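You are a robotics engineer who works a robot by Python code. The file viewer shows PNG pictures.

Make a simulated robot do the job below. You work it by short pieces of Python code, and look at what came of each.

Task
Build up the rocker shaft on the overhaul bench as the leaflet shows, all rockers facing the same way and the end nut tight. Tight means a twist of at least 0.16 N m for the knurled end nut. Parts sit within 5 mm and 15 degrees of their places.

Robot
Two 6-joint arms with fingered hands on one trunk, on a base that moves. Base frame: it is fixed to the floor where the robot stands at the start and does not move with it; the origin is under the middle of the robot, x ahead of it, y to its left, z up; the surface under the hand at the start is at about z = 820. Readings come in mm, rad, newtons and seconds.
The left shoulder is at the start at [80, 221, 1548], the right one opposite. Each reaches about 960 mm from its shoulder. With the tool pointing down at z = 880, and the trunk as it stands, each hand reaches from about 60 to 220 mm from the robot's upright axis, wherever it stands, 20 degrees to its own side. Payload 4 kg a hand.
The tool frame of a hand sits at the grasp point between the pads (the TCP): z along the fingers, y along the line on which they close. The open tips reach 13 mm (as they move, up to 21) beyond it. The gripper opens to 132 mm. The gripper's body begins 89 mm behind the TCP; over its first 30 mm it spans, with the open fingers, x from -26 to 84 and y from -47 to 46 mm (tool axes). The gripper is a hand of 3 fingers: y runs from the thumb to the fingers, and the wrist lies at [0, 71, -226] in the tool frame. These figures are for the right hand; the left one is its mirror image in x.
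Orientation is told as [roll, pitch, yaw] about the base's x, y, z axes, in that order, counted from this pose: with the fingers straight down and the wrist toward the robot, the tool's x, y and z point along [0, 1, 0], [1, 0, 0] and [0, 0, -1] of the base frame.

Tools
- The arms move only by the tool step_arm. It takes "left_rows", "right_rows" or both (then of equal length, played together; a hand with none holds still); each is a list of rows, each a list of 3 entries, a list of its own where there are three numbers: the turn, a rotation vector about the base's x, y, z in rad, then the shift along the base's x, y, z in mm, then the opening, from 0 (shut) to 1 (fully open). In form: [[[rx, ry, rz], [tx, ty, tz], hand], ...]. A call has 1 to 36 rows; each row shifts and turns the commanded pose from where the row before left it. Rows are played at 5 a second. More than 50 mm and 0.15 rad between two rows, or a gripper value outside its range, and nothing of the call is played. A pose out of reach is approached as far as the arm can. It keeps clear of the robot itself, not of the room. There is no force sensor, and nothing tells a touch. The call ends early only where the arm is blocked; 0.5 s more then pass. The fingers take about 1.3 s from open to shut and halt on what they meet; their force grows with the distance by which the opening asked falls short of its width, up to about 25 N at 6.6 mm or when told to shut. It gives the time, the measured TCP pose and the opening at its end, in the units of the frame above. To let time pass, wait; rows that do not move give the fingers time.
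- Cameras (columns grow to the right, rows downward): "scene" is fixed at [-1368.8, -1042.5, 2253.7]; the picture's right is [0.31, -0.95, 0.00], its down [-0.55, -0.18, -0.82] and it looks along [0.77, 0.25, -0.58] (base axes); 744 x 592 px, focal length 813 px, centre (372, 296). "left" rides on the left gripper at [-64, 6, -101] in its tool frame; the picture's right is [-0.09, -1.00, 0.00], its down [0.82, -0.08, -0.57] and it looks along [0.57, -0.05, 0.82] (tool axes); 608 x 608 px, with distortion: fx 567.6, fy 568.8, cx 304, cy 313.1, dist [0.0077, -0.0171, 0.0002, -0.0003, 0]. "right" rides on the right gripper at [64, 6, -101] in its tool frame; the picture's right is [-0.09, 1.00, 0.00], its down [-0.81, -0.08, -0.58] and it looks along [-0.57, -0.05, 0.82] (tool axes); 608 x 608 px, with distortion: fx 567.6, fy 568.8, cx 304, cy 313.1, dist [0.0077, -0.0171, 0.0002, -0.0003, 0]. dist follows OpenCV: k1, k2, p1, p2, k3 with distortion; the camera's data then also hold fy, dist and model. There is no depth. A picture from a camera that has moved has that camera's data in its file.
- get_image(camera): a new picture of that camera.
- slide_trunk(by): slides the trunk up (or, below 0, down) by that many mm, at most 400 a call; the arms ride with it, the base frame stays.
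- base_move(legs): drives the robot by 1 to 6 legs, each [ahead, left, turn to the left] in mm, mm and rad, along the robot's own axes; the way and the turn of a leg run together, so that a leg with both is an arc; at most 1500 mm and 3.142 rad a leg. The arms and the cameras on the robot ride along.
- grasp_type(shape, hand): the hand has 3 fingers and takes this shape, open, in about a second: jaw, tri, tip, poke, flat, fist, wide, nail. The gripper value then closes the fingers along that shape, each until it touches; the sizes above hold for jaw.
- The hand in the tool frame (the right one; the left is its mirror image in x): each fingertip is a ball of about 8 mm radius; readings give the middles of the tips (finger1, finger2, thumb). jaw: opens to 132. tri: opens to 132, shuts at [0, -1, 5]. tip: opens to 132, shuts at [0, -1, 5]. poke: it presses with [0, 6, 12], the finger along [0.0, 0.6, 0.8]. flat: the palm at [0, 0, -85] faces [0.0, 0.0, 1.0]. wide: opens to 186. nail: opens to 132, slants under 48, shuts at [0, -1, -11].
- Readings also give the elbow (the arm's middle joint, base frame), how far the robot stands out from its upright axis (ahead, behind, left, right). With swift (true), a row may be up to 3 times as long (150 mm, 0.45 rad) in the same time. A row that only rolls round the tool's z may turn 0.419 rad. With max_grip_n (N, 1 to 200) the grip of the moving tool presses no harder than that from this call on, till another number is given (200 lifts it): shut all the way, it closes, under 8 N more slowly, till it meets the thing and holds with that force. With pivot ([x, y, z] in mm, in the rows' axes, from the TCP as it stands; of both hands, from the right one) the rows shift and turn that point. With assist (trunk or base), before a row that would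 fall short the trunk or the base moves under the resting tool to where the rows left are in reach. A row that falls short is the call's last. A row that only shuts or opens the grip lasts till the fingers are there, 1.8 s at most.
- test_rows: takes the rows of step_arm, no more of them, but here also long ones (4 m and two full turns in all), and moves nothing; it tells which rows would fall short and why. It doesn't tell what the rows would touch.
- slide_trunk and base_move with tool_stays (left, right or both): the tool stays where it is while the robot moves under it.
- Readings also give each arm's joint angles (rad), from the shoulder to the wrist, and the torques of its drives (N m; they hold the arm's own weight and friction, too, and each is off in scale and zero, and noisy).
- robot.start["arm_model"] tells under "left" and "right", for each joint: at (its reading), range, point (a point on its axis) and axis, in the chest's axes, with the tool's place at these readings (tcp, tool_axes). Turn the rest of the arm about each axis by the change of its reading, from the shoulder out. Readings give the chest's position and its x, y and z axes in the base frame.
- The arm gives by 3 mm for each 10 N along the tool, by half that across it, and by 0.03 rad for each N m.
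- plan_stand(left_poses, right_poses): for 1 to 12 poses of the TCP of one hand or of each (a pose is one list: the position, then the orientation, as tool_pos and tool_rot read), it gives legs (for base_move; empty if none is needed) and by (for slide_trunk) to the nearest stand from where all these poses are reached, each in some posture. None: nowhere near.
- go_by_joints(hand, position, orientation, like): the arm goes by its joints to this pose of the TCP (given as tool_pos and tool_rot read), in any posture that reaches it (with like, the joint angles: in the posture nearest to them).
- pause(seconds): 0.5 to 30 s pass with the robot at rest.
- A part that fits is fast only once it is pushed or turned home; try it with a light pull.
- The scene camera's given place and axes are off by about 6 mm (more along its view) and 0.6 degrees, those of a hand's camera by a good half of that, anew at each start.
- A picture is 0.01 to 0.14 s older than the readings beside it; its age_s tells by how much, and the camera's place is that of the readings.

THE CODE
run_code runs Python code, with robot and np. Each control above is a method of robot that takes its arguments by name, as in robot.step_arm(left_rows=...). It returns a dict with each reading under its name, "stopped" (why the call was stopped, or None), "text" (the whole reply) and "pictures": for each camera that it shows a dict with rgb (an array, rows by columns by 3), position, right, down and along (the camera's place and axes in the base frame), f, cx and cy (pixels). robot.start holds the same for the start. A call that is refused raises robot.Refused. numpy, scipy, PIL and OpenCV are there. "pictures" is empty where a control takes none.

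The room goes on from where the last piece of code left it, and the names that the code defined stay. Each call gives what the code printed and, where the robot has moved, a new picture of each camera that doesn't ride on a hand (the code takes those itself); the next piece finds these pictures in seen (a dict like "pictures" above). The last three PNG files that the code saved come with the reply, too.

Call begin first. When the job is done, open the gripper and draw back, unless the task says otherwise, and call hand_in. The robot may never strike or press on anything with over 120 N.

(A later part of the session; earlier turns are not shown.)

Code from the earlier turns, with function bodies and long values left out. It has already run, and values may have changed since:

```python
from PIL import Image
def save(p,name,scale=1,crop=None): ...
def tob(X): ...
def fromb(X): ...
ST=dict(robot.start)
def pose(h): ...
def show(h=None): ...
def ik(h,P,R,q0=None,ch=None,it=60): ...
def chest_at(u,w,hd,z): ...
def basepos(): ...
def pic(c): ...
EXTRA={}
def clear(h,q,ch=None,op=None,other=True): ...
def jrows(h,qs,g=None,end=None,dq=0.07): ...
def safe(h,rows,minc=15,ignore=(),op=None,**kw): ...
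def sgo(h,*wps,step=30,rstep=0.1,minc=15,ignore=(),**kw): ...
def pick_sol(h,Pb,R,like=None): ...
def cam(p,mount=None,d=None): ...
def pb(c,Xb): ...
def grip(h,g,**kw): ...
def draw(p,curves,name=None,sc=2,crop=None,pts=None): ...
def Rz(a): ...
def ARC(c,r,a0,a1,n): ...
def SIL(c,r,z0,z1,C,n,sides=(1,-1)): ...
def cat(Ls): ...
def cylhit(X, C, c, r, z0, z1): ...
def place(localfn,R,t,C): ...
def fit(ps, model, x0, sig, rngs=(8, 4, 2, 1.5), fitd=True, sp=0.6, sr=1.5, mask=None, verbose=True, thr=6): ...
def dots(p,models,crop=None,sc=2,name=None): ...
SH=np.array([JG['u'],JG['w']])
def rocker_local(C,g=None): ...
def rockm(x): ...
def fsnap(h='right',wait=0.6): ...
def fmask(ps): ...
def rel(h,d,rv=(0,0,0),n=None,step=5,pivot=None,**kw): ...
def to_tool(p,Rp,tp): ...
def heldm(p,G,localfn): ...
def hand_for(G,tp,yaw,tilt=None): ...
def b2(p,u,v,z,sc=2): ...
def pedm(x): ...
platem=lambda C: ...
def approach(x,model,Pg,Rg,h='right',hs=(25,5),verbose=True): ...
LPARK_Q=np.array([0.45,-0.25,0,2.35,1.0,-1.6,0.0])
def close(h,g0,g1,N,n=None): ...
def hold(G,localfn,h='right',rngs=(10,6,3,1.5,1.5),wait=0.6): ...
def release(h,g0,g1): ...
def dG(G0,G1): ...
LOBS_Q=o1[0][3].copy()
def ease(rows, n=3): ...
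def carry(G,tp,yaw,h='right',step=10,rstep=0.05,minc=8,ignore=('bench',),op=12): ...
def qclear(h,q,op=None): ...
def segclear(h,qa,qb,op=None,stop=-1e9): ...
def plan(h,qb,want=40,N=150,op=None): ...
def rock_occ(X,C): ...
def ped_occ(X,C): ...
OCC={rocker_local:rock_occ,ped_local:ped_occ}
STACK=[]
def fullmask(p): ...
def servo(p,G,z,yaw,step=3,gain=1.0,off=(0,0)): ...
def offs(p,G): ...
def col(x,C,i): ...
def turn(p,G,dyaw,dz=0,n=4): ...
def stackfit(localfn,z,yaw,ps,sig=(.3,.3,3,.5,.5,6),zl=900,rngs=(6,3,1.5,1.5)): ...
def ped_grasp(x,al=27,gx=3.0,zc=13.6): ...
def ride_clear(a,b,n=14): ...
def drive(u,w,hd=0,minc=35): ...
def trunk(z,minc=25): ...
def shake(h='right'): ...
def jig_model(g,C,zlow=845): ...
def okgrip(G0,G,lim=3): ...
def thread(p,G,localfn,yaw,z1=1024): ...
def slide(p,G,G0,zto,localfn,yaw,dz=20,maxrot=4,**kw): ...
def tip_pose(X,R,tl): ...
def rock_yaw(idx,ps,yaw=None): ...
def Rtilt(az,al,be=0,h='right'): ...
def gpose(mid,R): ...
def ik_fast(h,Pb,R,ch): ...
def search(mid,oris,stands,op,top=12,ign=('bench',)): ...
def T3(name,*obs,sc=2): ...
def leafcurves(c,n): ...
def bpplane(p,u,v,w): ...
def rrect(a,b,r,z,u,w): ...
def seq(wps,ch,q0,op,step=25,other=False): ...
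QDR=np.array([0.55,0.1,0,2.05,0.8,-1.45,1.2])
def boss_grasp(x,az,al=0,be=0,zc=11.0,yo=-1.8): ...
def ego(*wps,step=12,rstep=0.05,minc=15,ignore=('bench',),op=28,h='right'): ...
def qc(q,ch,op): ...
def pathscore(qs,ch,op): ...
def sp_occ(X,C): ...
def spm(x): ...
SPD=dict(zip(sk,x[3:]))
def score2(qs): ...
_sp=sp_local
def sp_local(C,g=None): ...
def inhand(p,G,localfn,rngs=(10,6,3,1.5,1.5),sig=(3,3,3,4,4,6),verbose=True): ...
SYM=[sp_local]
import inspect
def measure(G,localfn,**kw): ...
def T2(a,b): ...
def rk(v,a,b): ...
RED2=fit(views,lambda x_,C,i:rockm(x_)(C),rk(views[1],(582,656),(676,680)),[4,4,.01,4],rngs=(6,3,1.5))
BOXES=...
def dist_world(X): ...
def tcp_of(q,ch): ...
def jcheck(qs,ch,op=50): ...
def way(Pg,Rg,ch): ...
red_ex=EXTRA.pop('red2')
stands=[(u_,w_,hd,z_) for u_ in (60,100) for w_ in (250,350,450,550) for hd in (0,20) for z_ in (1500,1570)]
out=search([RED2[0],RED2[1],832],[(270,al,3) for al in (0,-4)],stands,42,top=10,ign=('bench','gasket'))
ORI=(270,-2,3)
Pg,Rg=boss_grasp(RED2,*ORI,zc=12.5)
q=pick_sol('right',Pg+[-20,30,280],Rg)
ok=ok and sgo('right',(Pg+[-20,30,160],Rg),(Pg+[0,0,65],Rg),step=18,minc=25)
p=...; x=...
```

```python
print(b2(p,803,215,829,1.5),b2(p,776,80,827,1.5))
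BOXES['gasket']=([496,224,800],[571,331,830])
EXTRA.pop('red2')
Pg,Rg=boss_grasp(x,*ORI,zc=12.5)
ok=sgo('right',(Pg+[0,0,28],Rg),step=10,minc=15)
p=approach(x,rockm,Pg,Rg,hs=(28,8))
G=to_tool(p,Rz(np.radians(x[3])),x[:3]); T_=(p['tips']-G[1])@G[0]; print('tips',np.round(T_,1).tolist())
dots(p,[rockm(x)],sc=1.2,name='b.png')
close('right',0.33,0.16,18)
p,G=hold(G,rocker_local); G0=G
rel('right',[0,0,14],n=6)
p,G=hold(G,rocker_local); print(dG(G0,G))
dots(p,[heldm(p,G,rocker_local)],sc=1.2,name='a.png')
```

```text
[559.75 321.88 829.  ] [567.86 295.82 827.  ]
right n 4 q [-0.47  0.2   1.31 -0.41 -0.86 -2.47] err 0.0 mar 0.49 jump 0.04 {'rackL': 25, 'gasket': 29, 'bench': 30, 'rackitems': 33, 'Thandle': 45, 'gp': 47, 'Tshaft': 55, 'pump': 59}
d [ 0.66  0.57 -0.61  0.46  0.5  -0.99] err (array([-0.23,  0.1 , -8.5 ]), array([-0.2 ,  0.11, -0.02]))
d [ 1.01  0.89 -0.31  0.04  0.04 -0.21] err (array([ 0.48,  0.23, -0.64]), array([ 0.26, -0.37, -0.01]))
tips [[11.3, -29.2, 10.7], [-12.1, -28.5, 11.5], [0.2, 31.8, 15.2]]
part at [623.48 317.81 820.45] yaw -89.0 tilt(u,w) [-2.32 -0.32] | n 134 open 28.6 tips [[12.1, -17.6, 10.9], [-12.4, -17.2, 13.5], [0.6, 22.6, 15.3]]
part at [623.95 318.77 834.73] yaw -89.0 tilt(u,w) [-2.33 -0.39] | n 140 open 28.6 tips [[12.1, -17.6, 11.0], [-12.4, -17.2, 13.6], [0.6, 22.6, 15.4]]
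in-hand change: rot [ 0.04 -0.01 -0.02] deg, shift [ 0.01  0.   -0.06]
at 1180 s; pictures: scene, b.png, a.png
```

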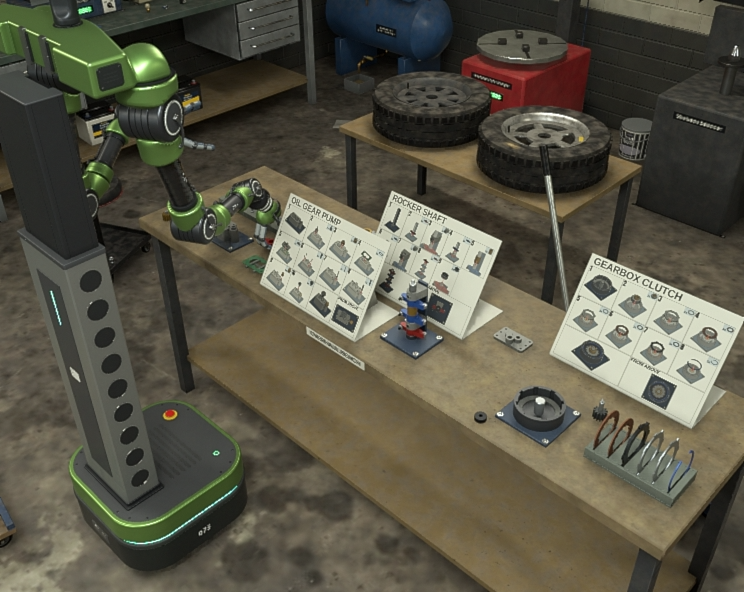

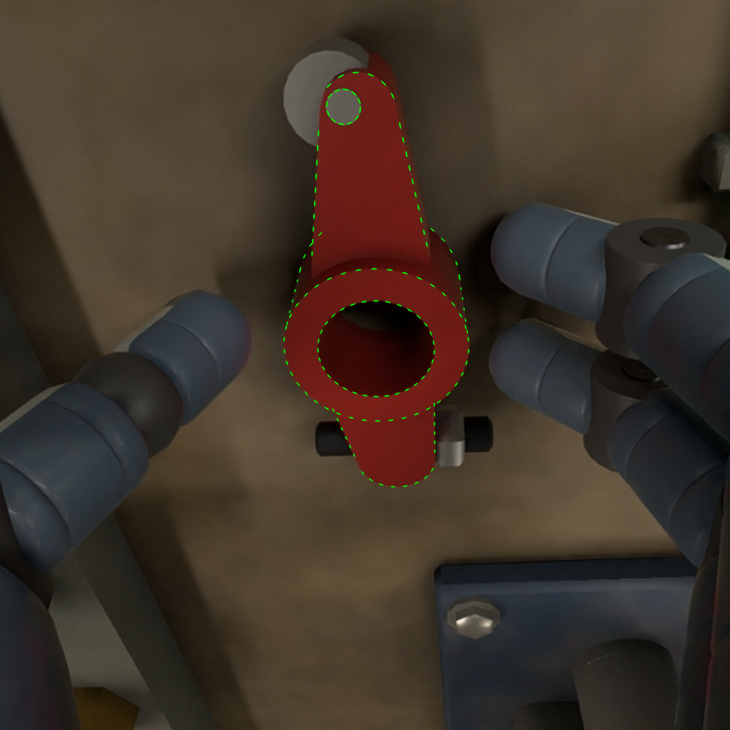

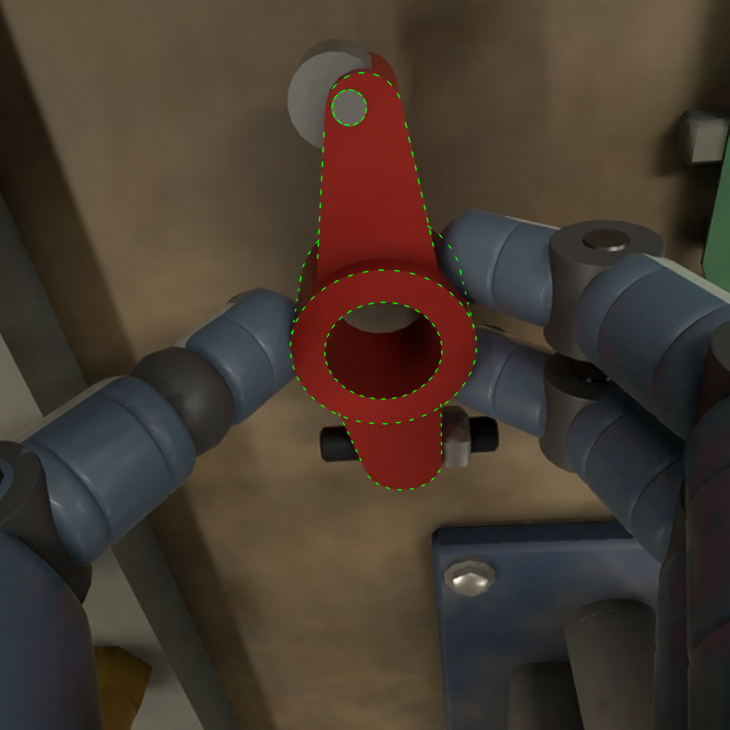

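```python
G0=G
ok=ego((Pg+[0,0,65],Rg),step=10,minc=8)
p,G=hold(G,rocker_local); print(dG(G0,G))
ok=ok and okgrip(G0,G) and ego((Pg+[-20,30,160],Rg),(Pg+[-20,30,270],Rg),step=12,minc=25)
p,G=hold(G,rocker_local); print(dG(G0,G))
ok=ok and okgrip(G0,G) and trunk(1584)
p,G=hold(G,rocker_local); print(dG(G0,G))
b=list(basepos())+[ST['chest position'][2]]
print({k:round(v) for k,v in ride_clear(b,[70,-409,0,b[3]],40).items() if v<120}); show('right')
```

```text
right n 9 q [-0.47  0.19  1.43 -0.37 -0.96 -2.53] err 0.0 mar 0.48 jump 0.04 {'bench': 19, 'gasket': 22, 'rackL': 25, 'rackitems': 34, 'Thandle': 42, 'gp': 45, 'Tshaft': 56, 'pump': 59}
part at [624.37 318.23 884.03] yaw -88.9 tilt(u,w) [-2.97 -0.07] | n 141 open 28.6 tips [[12.1, -18.8, 11.8], [-12.4, -17.4, 13.6], [1.6, 22.6, 14.5]]
in-hand change: rot [-0.2  -0.23  0.08] deg, shift [ 0.02  0.21 -0.03]
right n 23 q [-0.55  0.31  1.89 -0.35 -1.52 -2.66] err 0.0 mar 0.34 jump 0.03 {'gp': 43, 'rackitems': 45, 'Thandle': 51, 'Tshaft': 58, 'pump': 58}
part at [ 605.17  350.74 1087.78] yaw -88.8 tilt(u,w) [-0.41 -0.44] | n 134 open 27.2 tips [[11.6, -17.7, 12.3], [-12.5, -17.6, 12.7], [0.5, 22.2, 15.3]]
in-hand change: rot [-2.26 -0.15  0.21] deg, shift [-0.03  0.71 -0.36]
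chest [203.7, 254.5, 1579.8] None
part at [ 605.7   350.72 1165.14] yaw -88.8 tilt(u,w) [-0.84 -0.39] | n 132 open 27.3 tips [[11.6, -17.6, 12.4], [-12.5, -17.5, 12.8], [0.5, 22.3, 15.1]]
in-hand change: rot [-1.86 -0.17  0.22] deg, shift [-0.01  0.7  -0.27]
{'r:gp': 78}
right pos [ 699.8   37.3 1182.1] bench [ 606.68  350.79 1182.1 ] rot [-0.036, 0.051, 2.67] open 27.3 q [-0.559, 0.302, 0.0, 1.897, -0.358, -1.525, -2.662]
t 1190.0 stopped None base [202.1, 252.5, -0.454] chest [203.6, 254.5, 1579.9]
at 1190 s; pictures: scene
```

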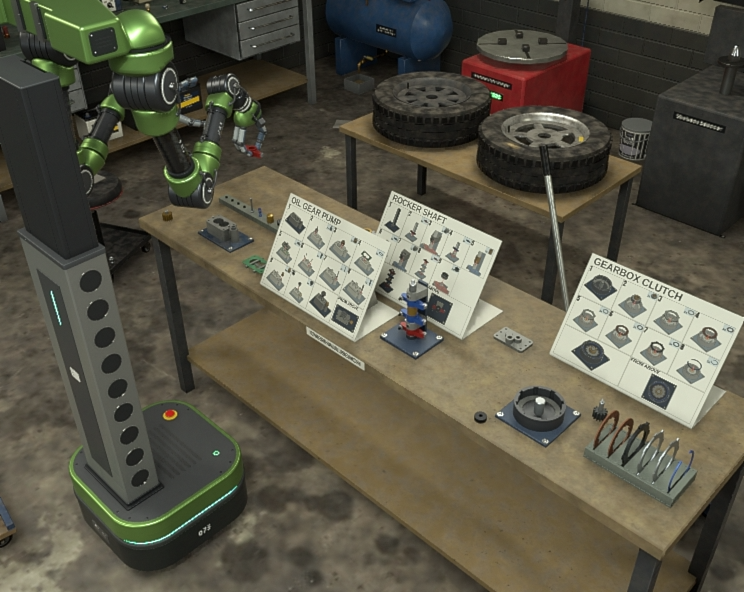

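```python
G0=G
ok=drive(70,-409,0) and drive(114,-409,0)
p,G=hold(G,rocker_local); print(dG(G0,G))
YR=-88
ok=ok and okgrip(G0,G) and carry(G,[612,-430,1130],-92,op=28,minc=25)
ok=ok and trunk(1500)
ok=ok and safe('left',jrows('left',plan('left',LOBS_Q)),25)
p,G=hold(G,rocker_local); print(dG(G0,G))
if ok and okgrip(G0,G):
    ok=carry(G,[SH[0],SH[1],1042],YR,step=8,op=28)
    p,G=measure(G,rocker_local); print(dG(G0,G), ST['right_opening'])
    Pt,Rt=hand_for(G,[SH[0],SH[1],992],YR); q_=pick_sol('right',Pt,Rt)
    print([{k:round(v,1) for k,v in clear('right',q_,op=o_).items() if v<30} for o_ in (27,34,38)])
```

```text
{'r:gp': 78}
base [  69.5 -430.3    0.2] None
{}
base [ 114.7 -409.8    0.3] None
part at [ 658.39 -381.98 1164.04] yaw -89.6 tilt(u,w) [-1.24  0.5 ] | n 133 open 27.1 tips [[11.6, -17.4, 12.5], [-11.9, -18.3, 12.7], [0.6, 22.5, 15.1]]
in-hand change: rot [ 0.46 -0.93  0.  ] deg, shift [ 0.17 -0.07 -0.17]
right n 12 q [-0.5   0.13  2.03 -0.33 -1.51 -2.65] err 0.0 mar 0.34 jump 0.02 {}
chest [-80.6, -417.2, 1499.5] None
plan clearance 41 via 1
left n 51 q [-0.99 -0.61  2.25 -1.52 -1.22 -1.66] err 0.0 mar 0.24 jump 0.07 {'gp': 38, 'shaft': 50, 'other': 54, 'bench': 55, 'stack': 57}
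part at [ 610.76 -431.72 1048.14] yaw -92.0 tilt(u,w) [-0.31 -0.3 ] | n 133 open 27.2 tips [[11.6, -17.4, 12.4], [-11.8, -17.5, 13.4], [0.4, 22.5, 14.9]]
in-hand change: rot [ 0.53 -0.48 -0.1 ] deg, shift [ 0.14 -0.03 -0.  ]
right n 16 q [-0.7   0.22  1.89 -0.41 -1.5  -2.54] err 0.1 mar 0.35 jump 0.02 {'shaft': 24, 'post': 49, 'other': 52, 'stack': 54}
off shaft [-0.59  0.24] z 1041.60 yaw -88.2 tilt [0.59 0.  ] | n [176, 178] tips [[11.5, -17.4, 12.4], [-11.8, -17.4, 13.3], [0.4, 22.5, 15.0]]
in-hand change: rot [ 0.3  -0.59 -0.09] deg, shift [ 0.2 -0.1  0. ] 27.2
[{'shaft': 4.7, 'post': 6.6, 'stack': 3.6}, {'shaft': 8.2, 'post': 4.6, 'stack': 3.6}, {'shaft': 10.2, 'post': 2.9, 'stack': 4.0}]
at 1217 s; pictures: scene, a.png
```

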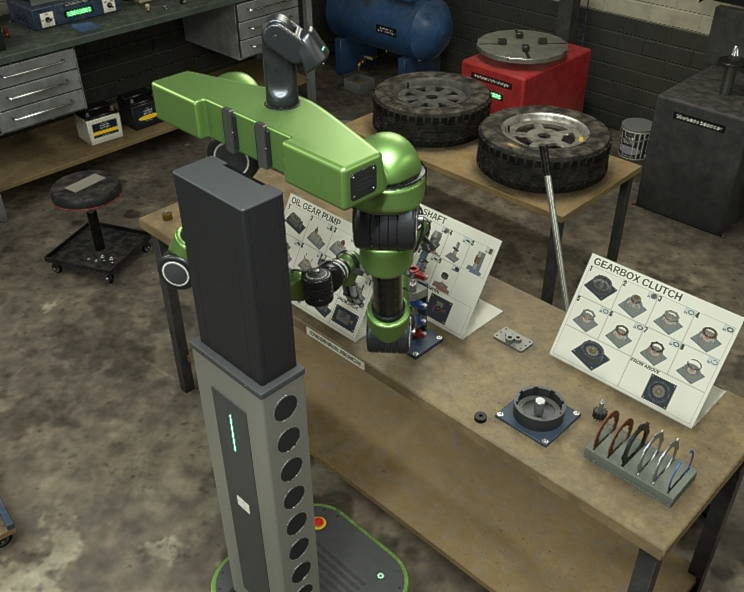

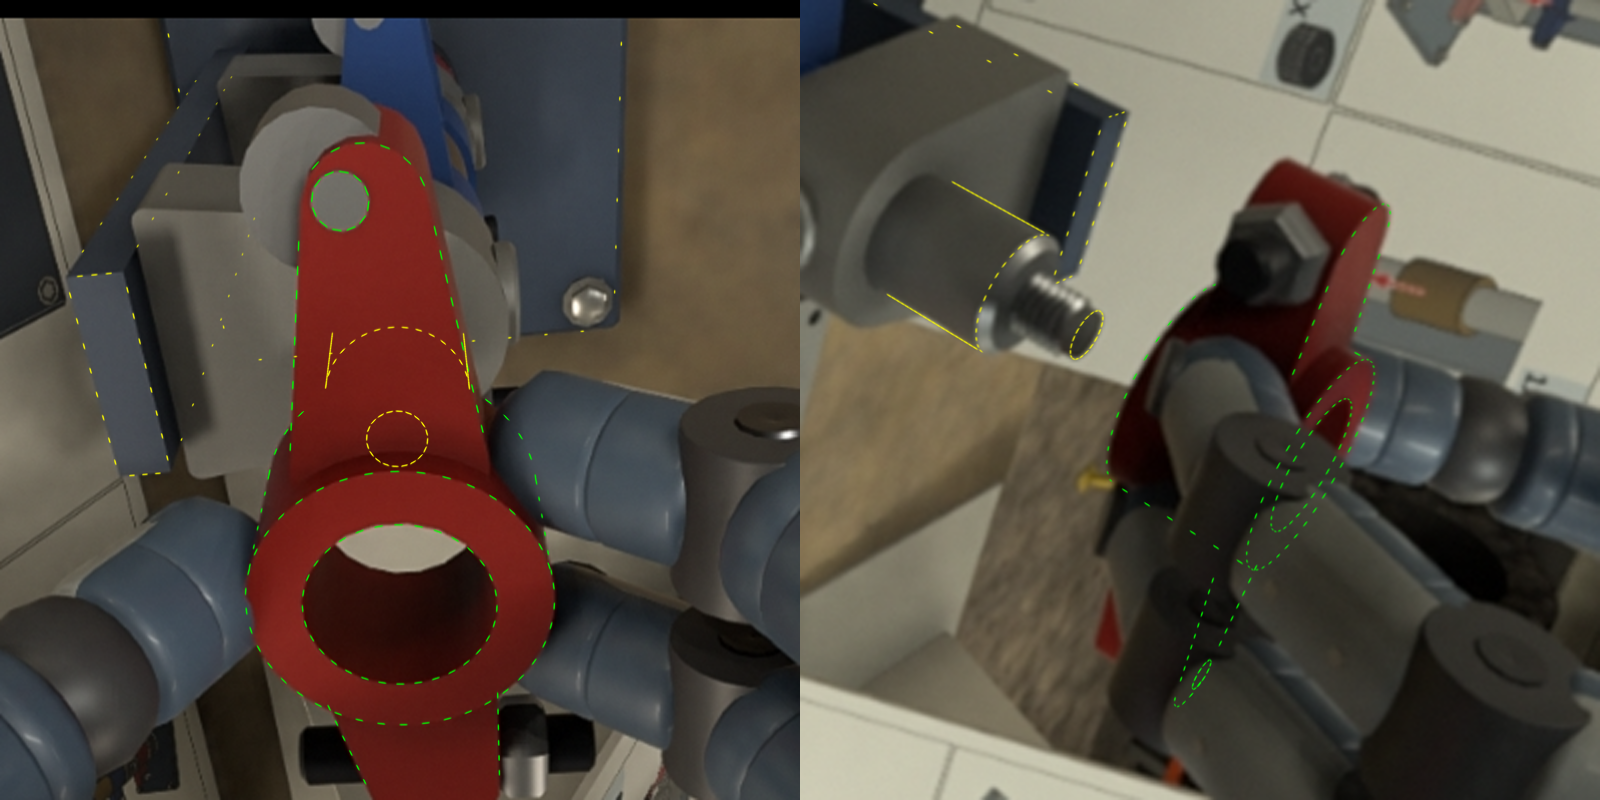

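```python
YR=-86
p,G,G0,ok=thread(p,G,rocker_local,YR); print(ok)
if ok: p,G,ok=slide(p,G,G0,997,rocker_local,YR,dz=9)
if ok:
    o,z,t=offs(p,G); rel('right',[0,0,992.0-z],n=3)
    p,G=measure(G,rocker_local,rngs=(4,2,1.5)); print(dG(G0,G))
print(ok, {k:round(v,1) for k,v in clear('right',np.array(ST['right_joint angles'])).items() if v<50})
```

```text
off shaft [ 0.27 -0.73] z 1024.26 yaw -85.8 tilt [-0.28 -0.37] | n [168, 132] tips [[11.6, -17.4, 12.4], [-11.8, -17.4, 13.3], [0.4, 22.5, 15.0]]
off shaft [ 0.29 -0.26] z 1018.48 yaw -85.8 tilt [-0.16  0.35] | n [169, 105] tips [[11.6, -17.4, 12.4], [-11.8, -17.4, 13.4], [0.5, 22.5, 15.0]]
off shaft [-0.46 -0.04] z 1012.25 yaw -85.8 tilt [-0.14  0.4 ] | n [163, 103] tips [[11.6, -17.4, 12.4], [-11.8, -17.5, 13.4], [0.5, 22.5, 15.0]]
in-hand change: rot [-0.01 -0.01 -0.02] deg, shift [ 0.    0.01 -0.  ]
off shaft [0.21 0.48] z 1004.44 yaw -86.0 tilt [-0.42  0.65] | n [164, 87] tips [[11.5, -17.3, 12.3], [-11.9, -17.4, 13.4], [0.3, 22.5, 15.0]]
in-hand change: rot [-0.07 -0.44 -0.12] deg, shift [ 0.22 -0.06 -0.  ]
True
off shaft [-0.27 -0.32] z 998.15 yaw -85.9 tilt [-0.36  0.17] | n [169, 95] tips [[11.6, -17.2, 12.6], [-12.7, -18.1, 13.0], [1.4, 20.5, 15.1]]
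    in-hand change: rot [ 0.27  0.26 -0.05] deg, shift [-0.05 -0.13 -0.06]
off shaft [ 0.07 -0.38] z 992.15 yaw -85.9 tilt [-0.62 -0.09] | n [164, 99] tips [[11.7, -17.1, 12.7], [-12.7, -18.0, 13.1], [1.5, 20.5, 15.0]]
in-hand change: rot [ 0.52  0.45 -0.03] deg, shift [-0.16 -0.14 -0.06]
True {'shaft': 1.3, 'post': 6.2, 'stack': 2.8}
at 1228 s; pictures: scene, a.png
```

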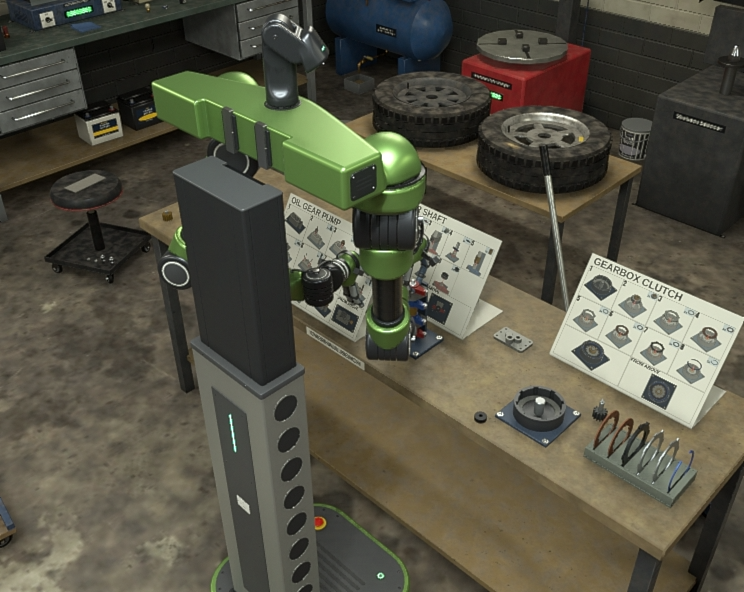

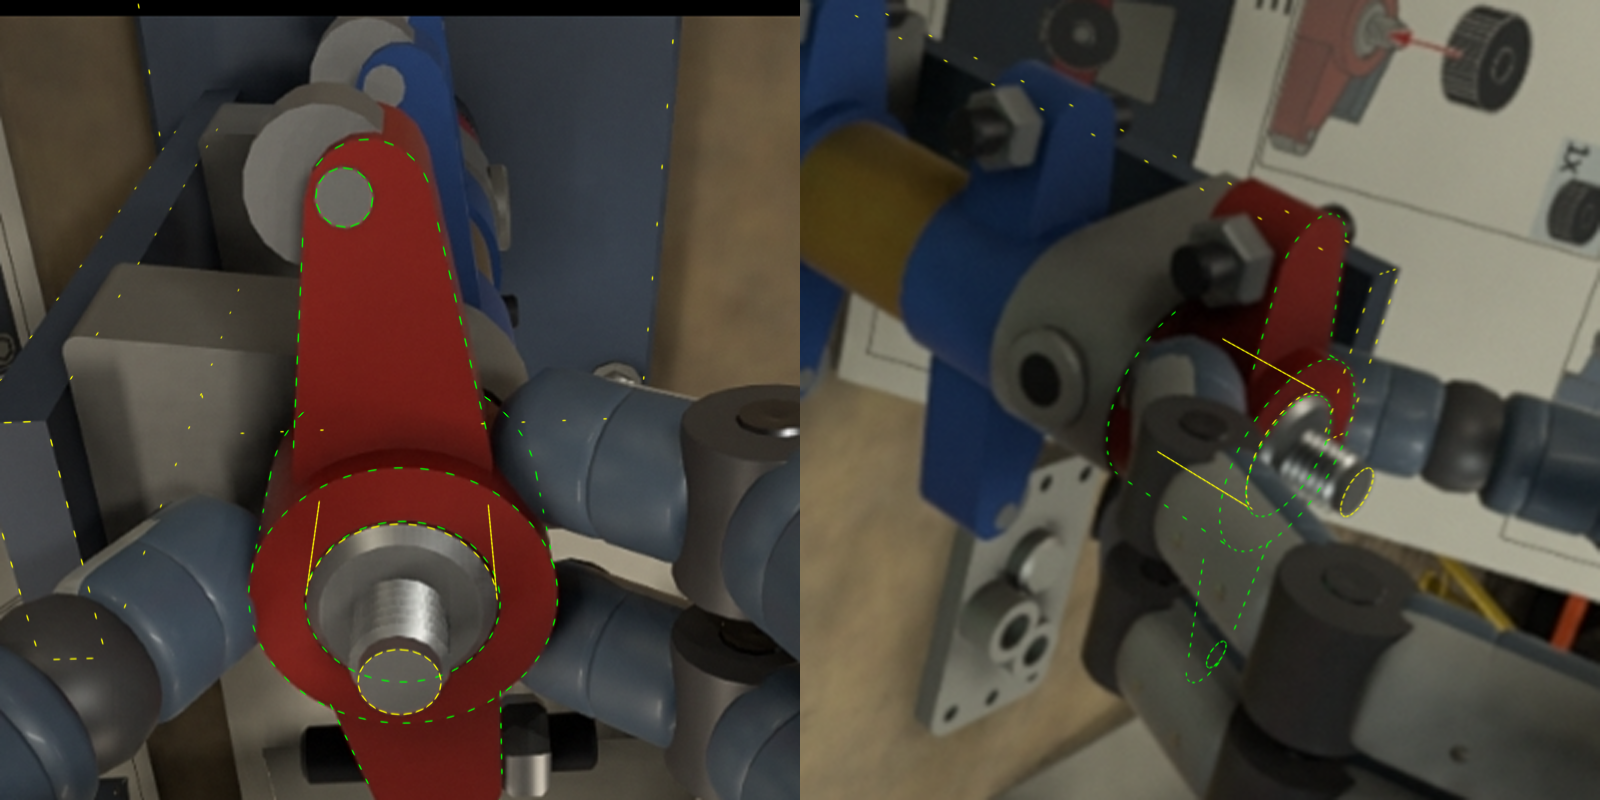

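```python
release('right',0.19,0.28)
rel('right',[-1,0,10],n=4); grip('right',0.33); rel('right',[0,0,35])
p=fsnap('right'); l=pic('left'); l['op']=ST['left_opening']; cam(l)
S7=stackfit(rocker_local,992,-86,[p,l]); STACK.append(S7)
save(l,'b.png',3,crop=(150,150,500,450))
```

```text
seated: off [-0.01 -0.45] z 992.01 yaw -85.8 tilt [ 0.12 -0.05]
at 1233 s; pictures: scene, a.png, b.png
```

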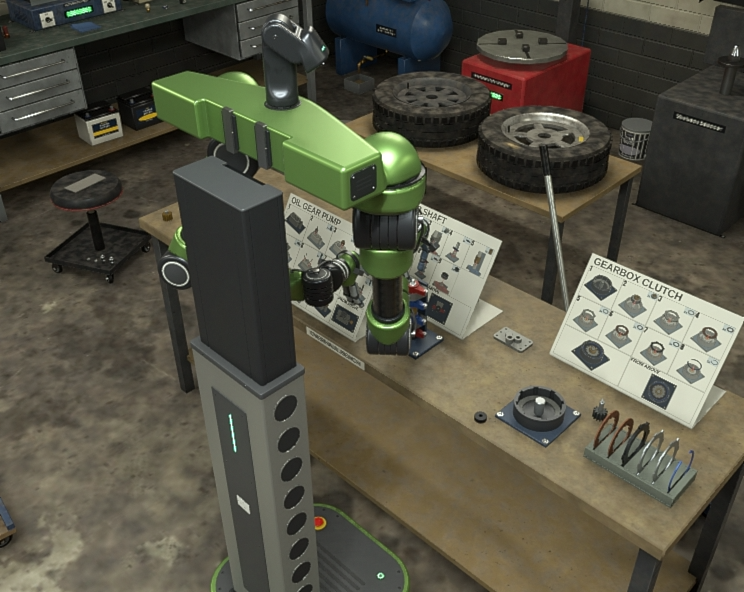

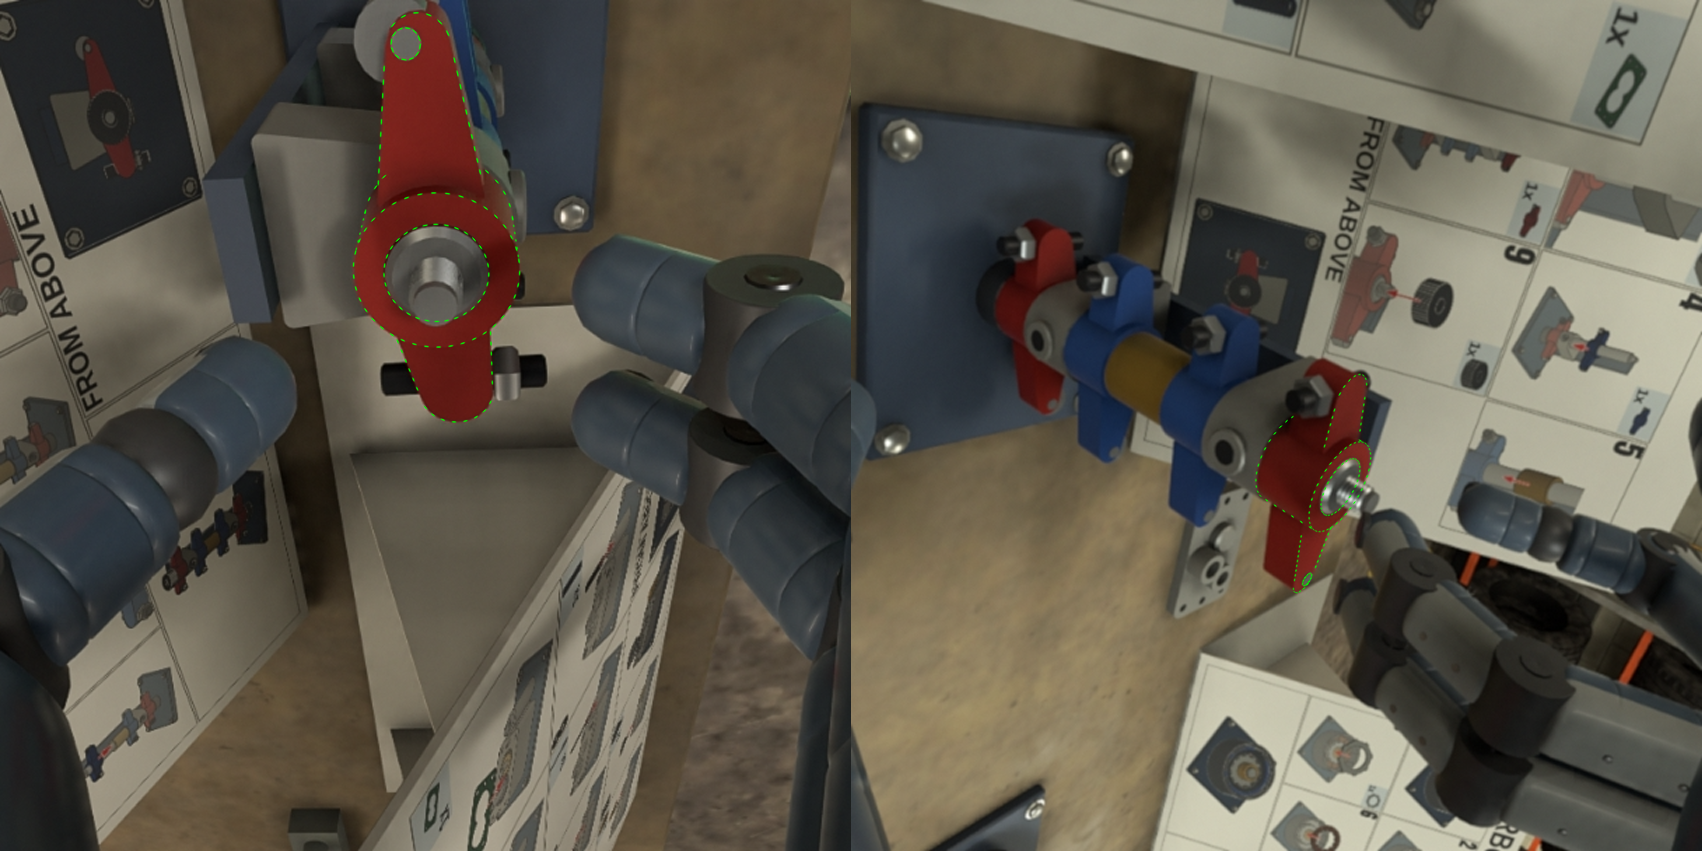

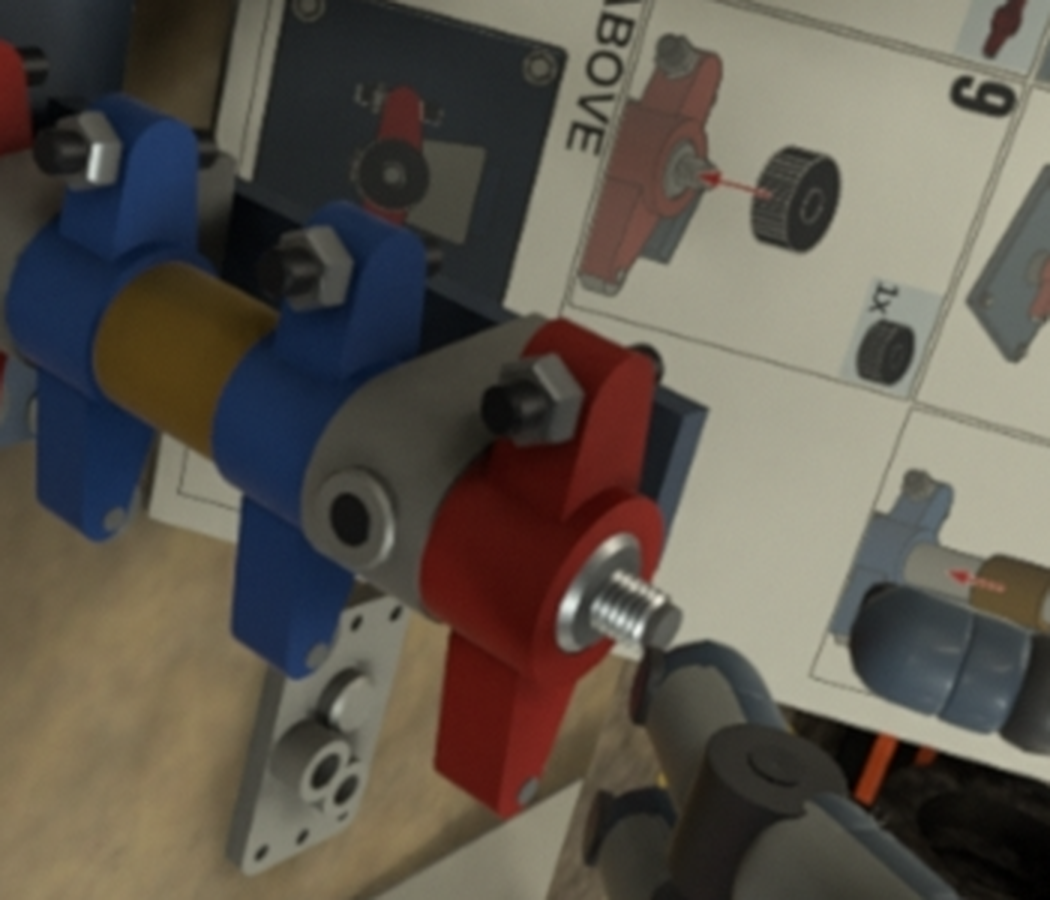

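```python
def az_range(st,al,be,z=1030,mm=0.12):
    ch=chest_at(*st); res=[]
    Pb,R=boss_grasp([SH[0],SH[1],z],230,al,be,zc=0); S_=ik_fast('right',Pb,R,ch)
    if not S_: return None
    lim=[]; cm=1e9
    for sg in (1,-1):
        q_=S_[0][0]; az=230
        while abs(az-230)<400:
            Pb,R=boss_grasp([SH[0],SH[1],z],az+sg*5,al,be,zc=0); q2,e,m=ik('right',fromb(Pb)+[0,0,3],R,q_,ch)
            if e>0.5 or m<mm or abs(q2-q_).max()>0.3 or q2[3]<0.45: break
            D=clear('right',q2,ch,op=45,other=False); c=min(v for k,v in D.items() if k not in('shaft','stack','post'))
            if c<18: break
            cm=min(cm,c); q_=q2; az+=sg*5
        lim.append(az)
    return lim,round(cm)
for st in [(114,-409,0,1500),(114,-409,0,1585),(60,-370,0,1585),(0,-370,0,1585),(-40,-370,0,1585),(-20,-250,0,1585),(-60,-250,0,1585),(0,-450,0,1585)]:
    print(st,[(t,az_range(st,*t)) for t in [(0,0),(-6,0),(0,-5),(-5,-5)]])
```

```text
(114, -409, 0, 1500) [((0, 0), ([290, 225], 50)), ((-6, 0), ([290, 220], 49)), ((0, -5), ([290, 225], 52)), ((-5, -5), ([290, 220], 51))]
(114, -409, 0, 1585) [((0, 0), ([290, 205], 35)), ((-6, 0), ([290, 200], 35)), ((0, -5), ([290, 205], 38)), ((-5, -5), ([290, 200], 39))]
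(60, -370, 0, 1585) [((0, 0), ([285, 195], 30)), ((-6, 0), ([285, 190], 30)), ((0, -5), ([285, 195], 34)), ((-5, -5), ([280, 190], 34))]
(0, -370, 0, 1585) [((0, 0), ([280, 175], 28)), ((-6, 0), ([280, 175], 29)), ((0, -5), ([280, 175], 32)), ((-5, -5), ([280, 175], 33))]
(-40, -370, 0, 1585) [((0, 0), ([280, 190], 29)), ((-6, 0), ([280, 175], 29)), ((0, -5), ([280, 180], 32)), ((-5, -5), ([280, 160], 31))]
(-20, -250, 0, 1585) [((0, 0), ([270, 175], 28)), ((-6, 0), ([270, 170], 29)), ((0, -5), ([270, 170], 32)), ((-5, -5), ([265, 170], 33))]
(-60, -250, 0, 1585) [((0, 0), ([270, 160], 28)), ((-6, 0), ([265, 145], 27)), ((0, -5), ([270, 140], 32)), ((-5, -5), ([265, 150], 31))]
(0, -450, 0, 1585) [((0, 0), ([290, 200], 32)), ((-6, 0), ([285, 185], 29)), ((0, -5), ([290, 190], 33)), ((-5, -5), ([285, 170], 33))]
at 1233 s; pictures: none, as the robot has not moved
```

```python
ok=sgo('right',(tob(pose('right')[0])+[0,-110,50],None),minc=15,ignore=('shaft','stack'))
ok=ok and safe('left',jrows('left',plan('left',LPARK_Q)),25)
ok=ok and trunk(1560) and drive(10,-380,0)
nut_ex=EXTRA.pop('nut')
out=search([488,-681,828],[(az,0,0) for az in range(150,270,15)],[tuple(np.round(basepos(),1))+(z_,) for z_ in (1500,1560)],46,top=8)
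EXTRA['nut']=nut_ex
```

```text
right n 5 q [-0.47  0.13  2.16 -0.26 -1.6  -2.81] err 0.0 mar 0.19 jump 0.06 {'shaft': 34, 'stack': 34, 'post': 53}
plan clearance 40 via 1
left n 38 q [ 0.45 -0.25  2.35  1.   -1.6  -0.  ] err 0.0 mar 0.05 jump 0.07 {'gp': 40, 'other': 45, 'stack': 50}
chest [-80.3, -416.6, 1558.5] None
{}
base [  17.3 -381.5    0.3] None
63 clutch (np.float64(17.3), np.float64(-381.5), np.float64(0.3), 1560) (150, 0, 0) [ 0.05  0.21  1.05 -0.61 -1.62 -1.01] 0.39
63 clutch (np.float64(17.3), np.float64(-381.5), np.float64(0.3), 1500) (150, 0, 0) [ 0.05  0.15  1.31 -0.62 -1.79 -1.13] 0.22
48 clutch (np.float64(17.3), np.float64(-381.5), np.float64(0.3), 1560) (165, 0, 0) [ 0.03  0.16  1.12 -0.68 -1.49 -1.21] 0.51
48 clutch (np.float64(17.3), np.float64(-381.5), np.float64(0.3), 1500) (165, 0, 0) [ 0.03  0.1   1.37 -0.68 -1.65 -1.33] 0.36
32 clutch (np.float64(17.3), np.float64(-381.5), np.float64(0.3), 1500) (180, 0, 0) [ 0.03  0.05  1.43 -0.7  -1.49 -1.53] 0.52
32 clutch (np.float64(17.3), np.float64(-381.5), np.float64(0.3), 1560) (180, 0, 0) [ 0.03  0.1   1.19 -0.72 -1.34 -1.41] 0.66
18 clutch (np.float64(17.3), np.float64(-381.5), np.float64(0.3), 1500) (195, 0, 0) [ 0.04 -0.    1.49 -0.69 -1.32 -1.75] 0.68
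18 clutch (np.float64(17.3), np.float64(-381.5), np.float64(0.3), 1560) (195, 0, 0) [ 0.04  0.05  1.25 -0.73 -1.18 -1.62] 0.83
at 1247 s; pictures: scene
```

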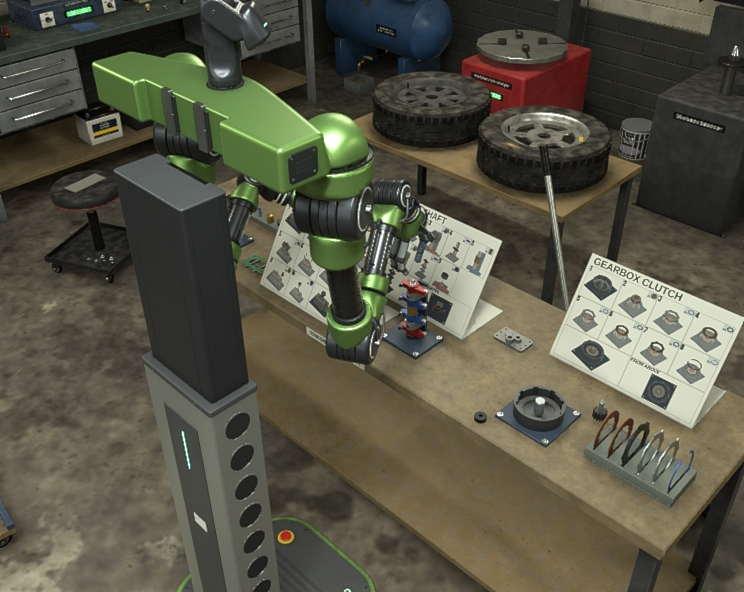

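```python
NUT=np.array([488,-681,819.4,0.])
grip('right',0.36)
Pg,Rg=boss_grasp(NUT,175,0,0,zc=8.6)
P1,R1=boss_grasp(NUT+[0,0,70,0],205,0,0,zc=8.6)
q=pick_sol('right',P1,R1)
ok=safe('right',jrows('right',plan('right',q),end=(P1,R1)),25)
n1=fsnap('right')
ok=sgo('right',(Pg+[0,0,30],Rg),step=12,rstep=0.07,minc=10)
n2=fsnap('right')
ims=[]
for v in (n1,n2):
    uv=pb(cam(v),NUT[:3]+[0,0,7])[0]; print(uv); ims.append(draw(v,[],None,4,(uv[0]-100,uv[1]-100,uv[0]+100,uv[1]+100))[:800,:800])
Image.fromarray(np.clip(np.hstack(ims)*1.6,0,255).astype('uint8')).save('a.png')
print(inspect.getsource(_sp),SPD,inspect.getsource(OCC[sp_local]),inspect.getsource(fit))
```

```text
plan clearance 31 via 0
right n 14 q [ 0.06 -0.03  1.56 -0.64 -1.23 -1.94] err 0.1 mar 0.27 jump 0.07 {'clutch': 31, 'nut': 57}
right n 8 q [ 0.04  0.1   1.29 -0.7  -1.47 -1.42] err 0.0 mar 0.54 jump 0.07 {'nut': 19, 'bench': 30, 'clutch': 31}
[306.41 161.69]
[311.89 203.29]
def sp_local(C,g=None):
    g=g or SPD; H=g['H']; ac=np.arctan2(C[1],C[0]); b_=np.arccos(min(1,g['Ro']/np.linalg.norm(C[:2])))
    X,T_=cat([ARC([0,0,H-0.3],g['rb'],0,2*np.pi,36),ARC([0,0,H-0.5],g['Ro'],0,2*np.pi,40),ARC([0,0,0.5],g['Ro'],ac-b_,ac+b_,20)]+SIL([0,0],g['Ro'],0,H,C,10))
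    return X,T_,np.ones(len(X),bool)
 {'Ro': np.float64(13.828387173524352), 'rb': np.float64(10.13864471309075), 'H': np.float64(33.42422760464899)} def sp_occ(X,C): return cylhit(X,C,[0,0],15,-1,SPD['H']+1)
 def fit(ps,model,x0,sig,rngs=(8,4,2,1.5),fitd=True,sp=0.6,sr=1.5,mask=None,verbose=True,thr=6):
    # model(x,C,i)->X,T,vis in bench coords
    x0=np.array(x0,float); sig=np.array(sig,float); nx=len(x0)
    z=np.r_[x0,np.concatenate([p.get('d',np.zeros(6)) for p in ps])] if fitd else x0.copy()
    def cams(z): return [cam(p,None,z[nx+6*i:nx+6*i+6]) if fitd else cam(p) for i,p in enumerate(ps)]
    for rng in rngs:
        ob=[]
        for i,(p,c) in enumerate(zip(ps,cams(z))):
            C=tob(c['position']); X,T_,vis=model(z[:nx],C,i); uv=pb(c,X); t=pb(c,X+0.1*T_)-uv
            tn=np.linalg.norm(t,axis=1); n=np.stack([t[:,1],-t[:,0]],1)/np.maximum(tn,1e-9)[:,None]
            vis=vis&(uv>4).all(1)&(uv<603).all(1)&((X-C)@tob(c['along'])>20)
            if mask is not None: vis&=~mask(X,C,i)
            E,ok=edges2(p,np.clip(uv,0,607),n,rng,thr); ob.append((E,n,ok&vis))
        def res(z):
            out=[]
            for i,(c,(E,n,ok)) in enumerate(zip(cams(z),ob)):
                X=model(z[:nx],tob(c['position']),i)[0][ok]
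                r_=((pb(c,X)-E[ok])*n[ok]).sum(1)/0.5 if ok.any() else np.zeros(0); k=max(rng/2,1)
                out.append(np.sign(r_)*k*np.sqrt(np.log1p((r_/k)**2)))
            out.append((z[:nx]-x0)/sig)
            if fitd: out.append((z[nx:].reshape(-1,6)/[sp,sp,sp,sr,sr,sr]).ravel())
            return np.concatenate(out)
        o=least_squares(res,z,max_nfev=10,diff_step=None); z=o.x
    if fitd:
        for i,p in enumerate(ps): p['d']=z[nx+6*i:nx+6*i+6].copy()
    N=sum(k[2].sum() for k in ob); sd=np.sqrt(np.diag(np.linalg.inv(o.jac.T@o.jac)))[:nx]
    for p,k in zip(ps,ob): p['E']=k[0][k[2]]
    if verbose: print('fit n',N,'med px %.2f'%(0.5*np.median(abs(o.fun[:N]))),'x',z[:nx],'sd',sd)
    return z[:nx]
at 1255 s; pictures: scene, a.png
```

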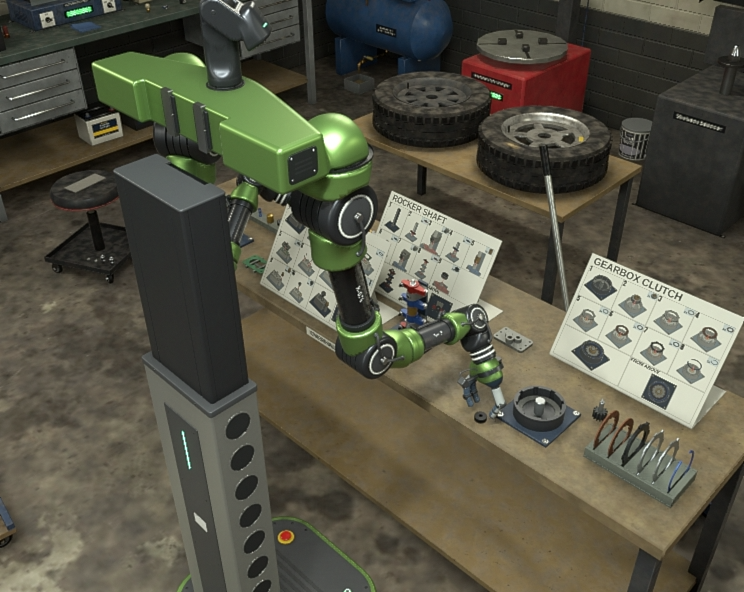

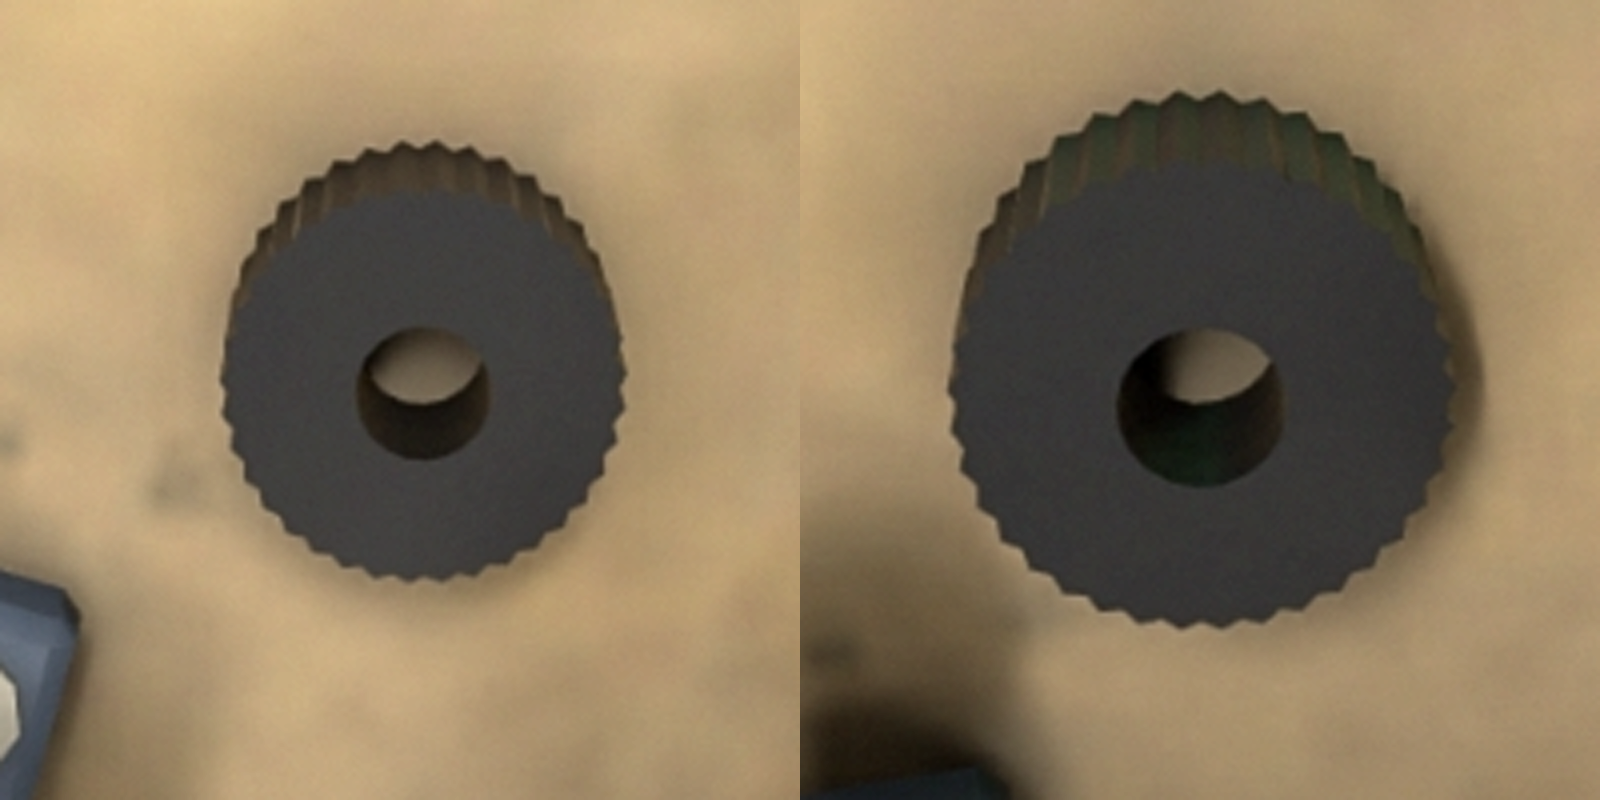

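```python
ND={'Ro':14.6,'rb':5.0,'H':14.0}
def nut_local(C,g=None):
    g=g or ND; H=g['H']; ac=np.arctan2(C[1],C[0]); D=np.linalg.norm(C[:2]); b_=np.arccos(min(1,g['Ro']/D))
    Xa,Ta=cat([ARC([0,0,H],g['rb'],0,2*np.pi,40),ARC([0,0,H],g['Ro'],ac+b_,ac+2*np.pi-b_,67),ARC([0,0,0],g['Ro'],ac-b_,ac+b_,53)]+SIL([0,0],g['Ro']+0.3,0,H,C,5))
    Xb,Tb=ARC([0,0,0],g['rb'],0,2*np.pi,40)
    t=(H-Xb[:,2])/(C[2]-Xb[:,2]); vb=np.linalg.norm((Xb+t[:,None]*(C-Xb))[:,:2],axis=1)<g['rb']-0.7
    return np.vstack([Xa,Xb]),np.vstack([Ta,Tb]),np.r_[np.ones(len(Xa),bool),vb&NUTB[0]]
NUTB=[True]
def nutm(x): return lambda C:place(nut_local,np.eye(3),np.array(x[:3]),C)
def m_(z,C,i): return place(lambda C_:nut_local(C_,{'Ro':z[2],'rb':z[3],'H':z[4]}),np.eye(3),np.array([z[0],z[1],819.4]),C)
z_=fit([n1,n2],m_,[488.5,-681,14.6,5,14],[3,3,1,1,2],rngs=(10,6,4,3),mask=fmask([n1,n2]))
ND.update(Ro=z_[2],rb=z_[3],H=z_[4]); NUT[:2]=z_[:2]
SYM.append(nut_local); OCC[nut_local]=lambda X,C:cylhit(X,C,[0,0],15.6,-0.7,ND['H']+0.7)
ims=[]
for v in (n1,n2):
    uv=pb(cam(v),NUT[:3]+[0,0,7])[0]; ims.append(dots(v,[nutm(NUT)],(uv[0]-100,uv[1]-100,uv[0]+100,uv[1]+100),4)[:800,:800])
Image.fromarray(np.hstack(ims)).save('a.png')
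```

```text
fit n 350 med px 0.34 x [ 485.31 -680.79   15.8     5.36   12.89] sd [0.45 0.42 0.04 0.02 0.1 ]
at 1255 s; pictures: a.png
```

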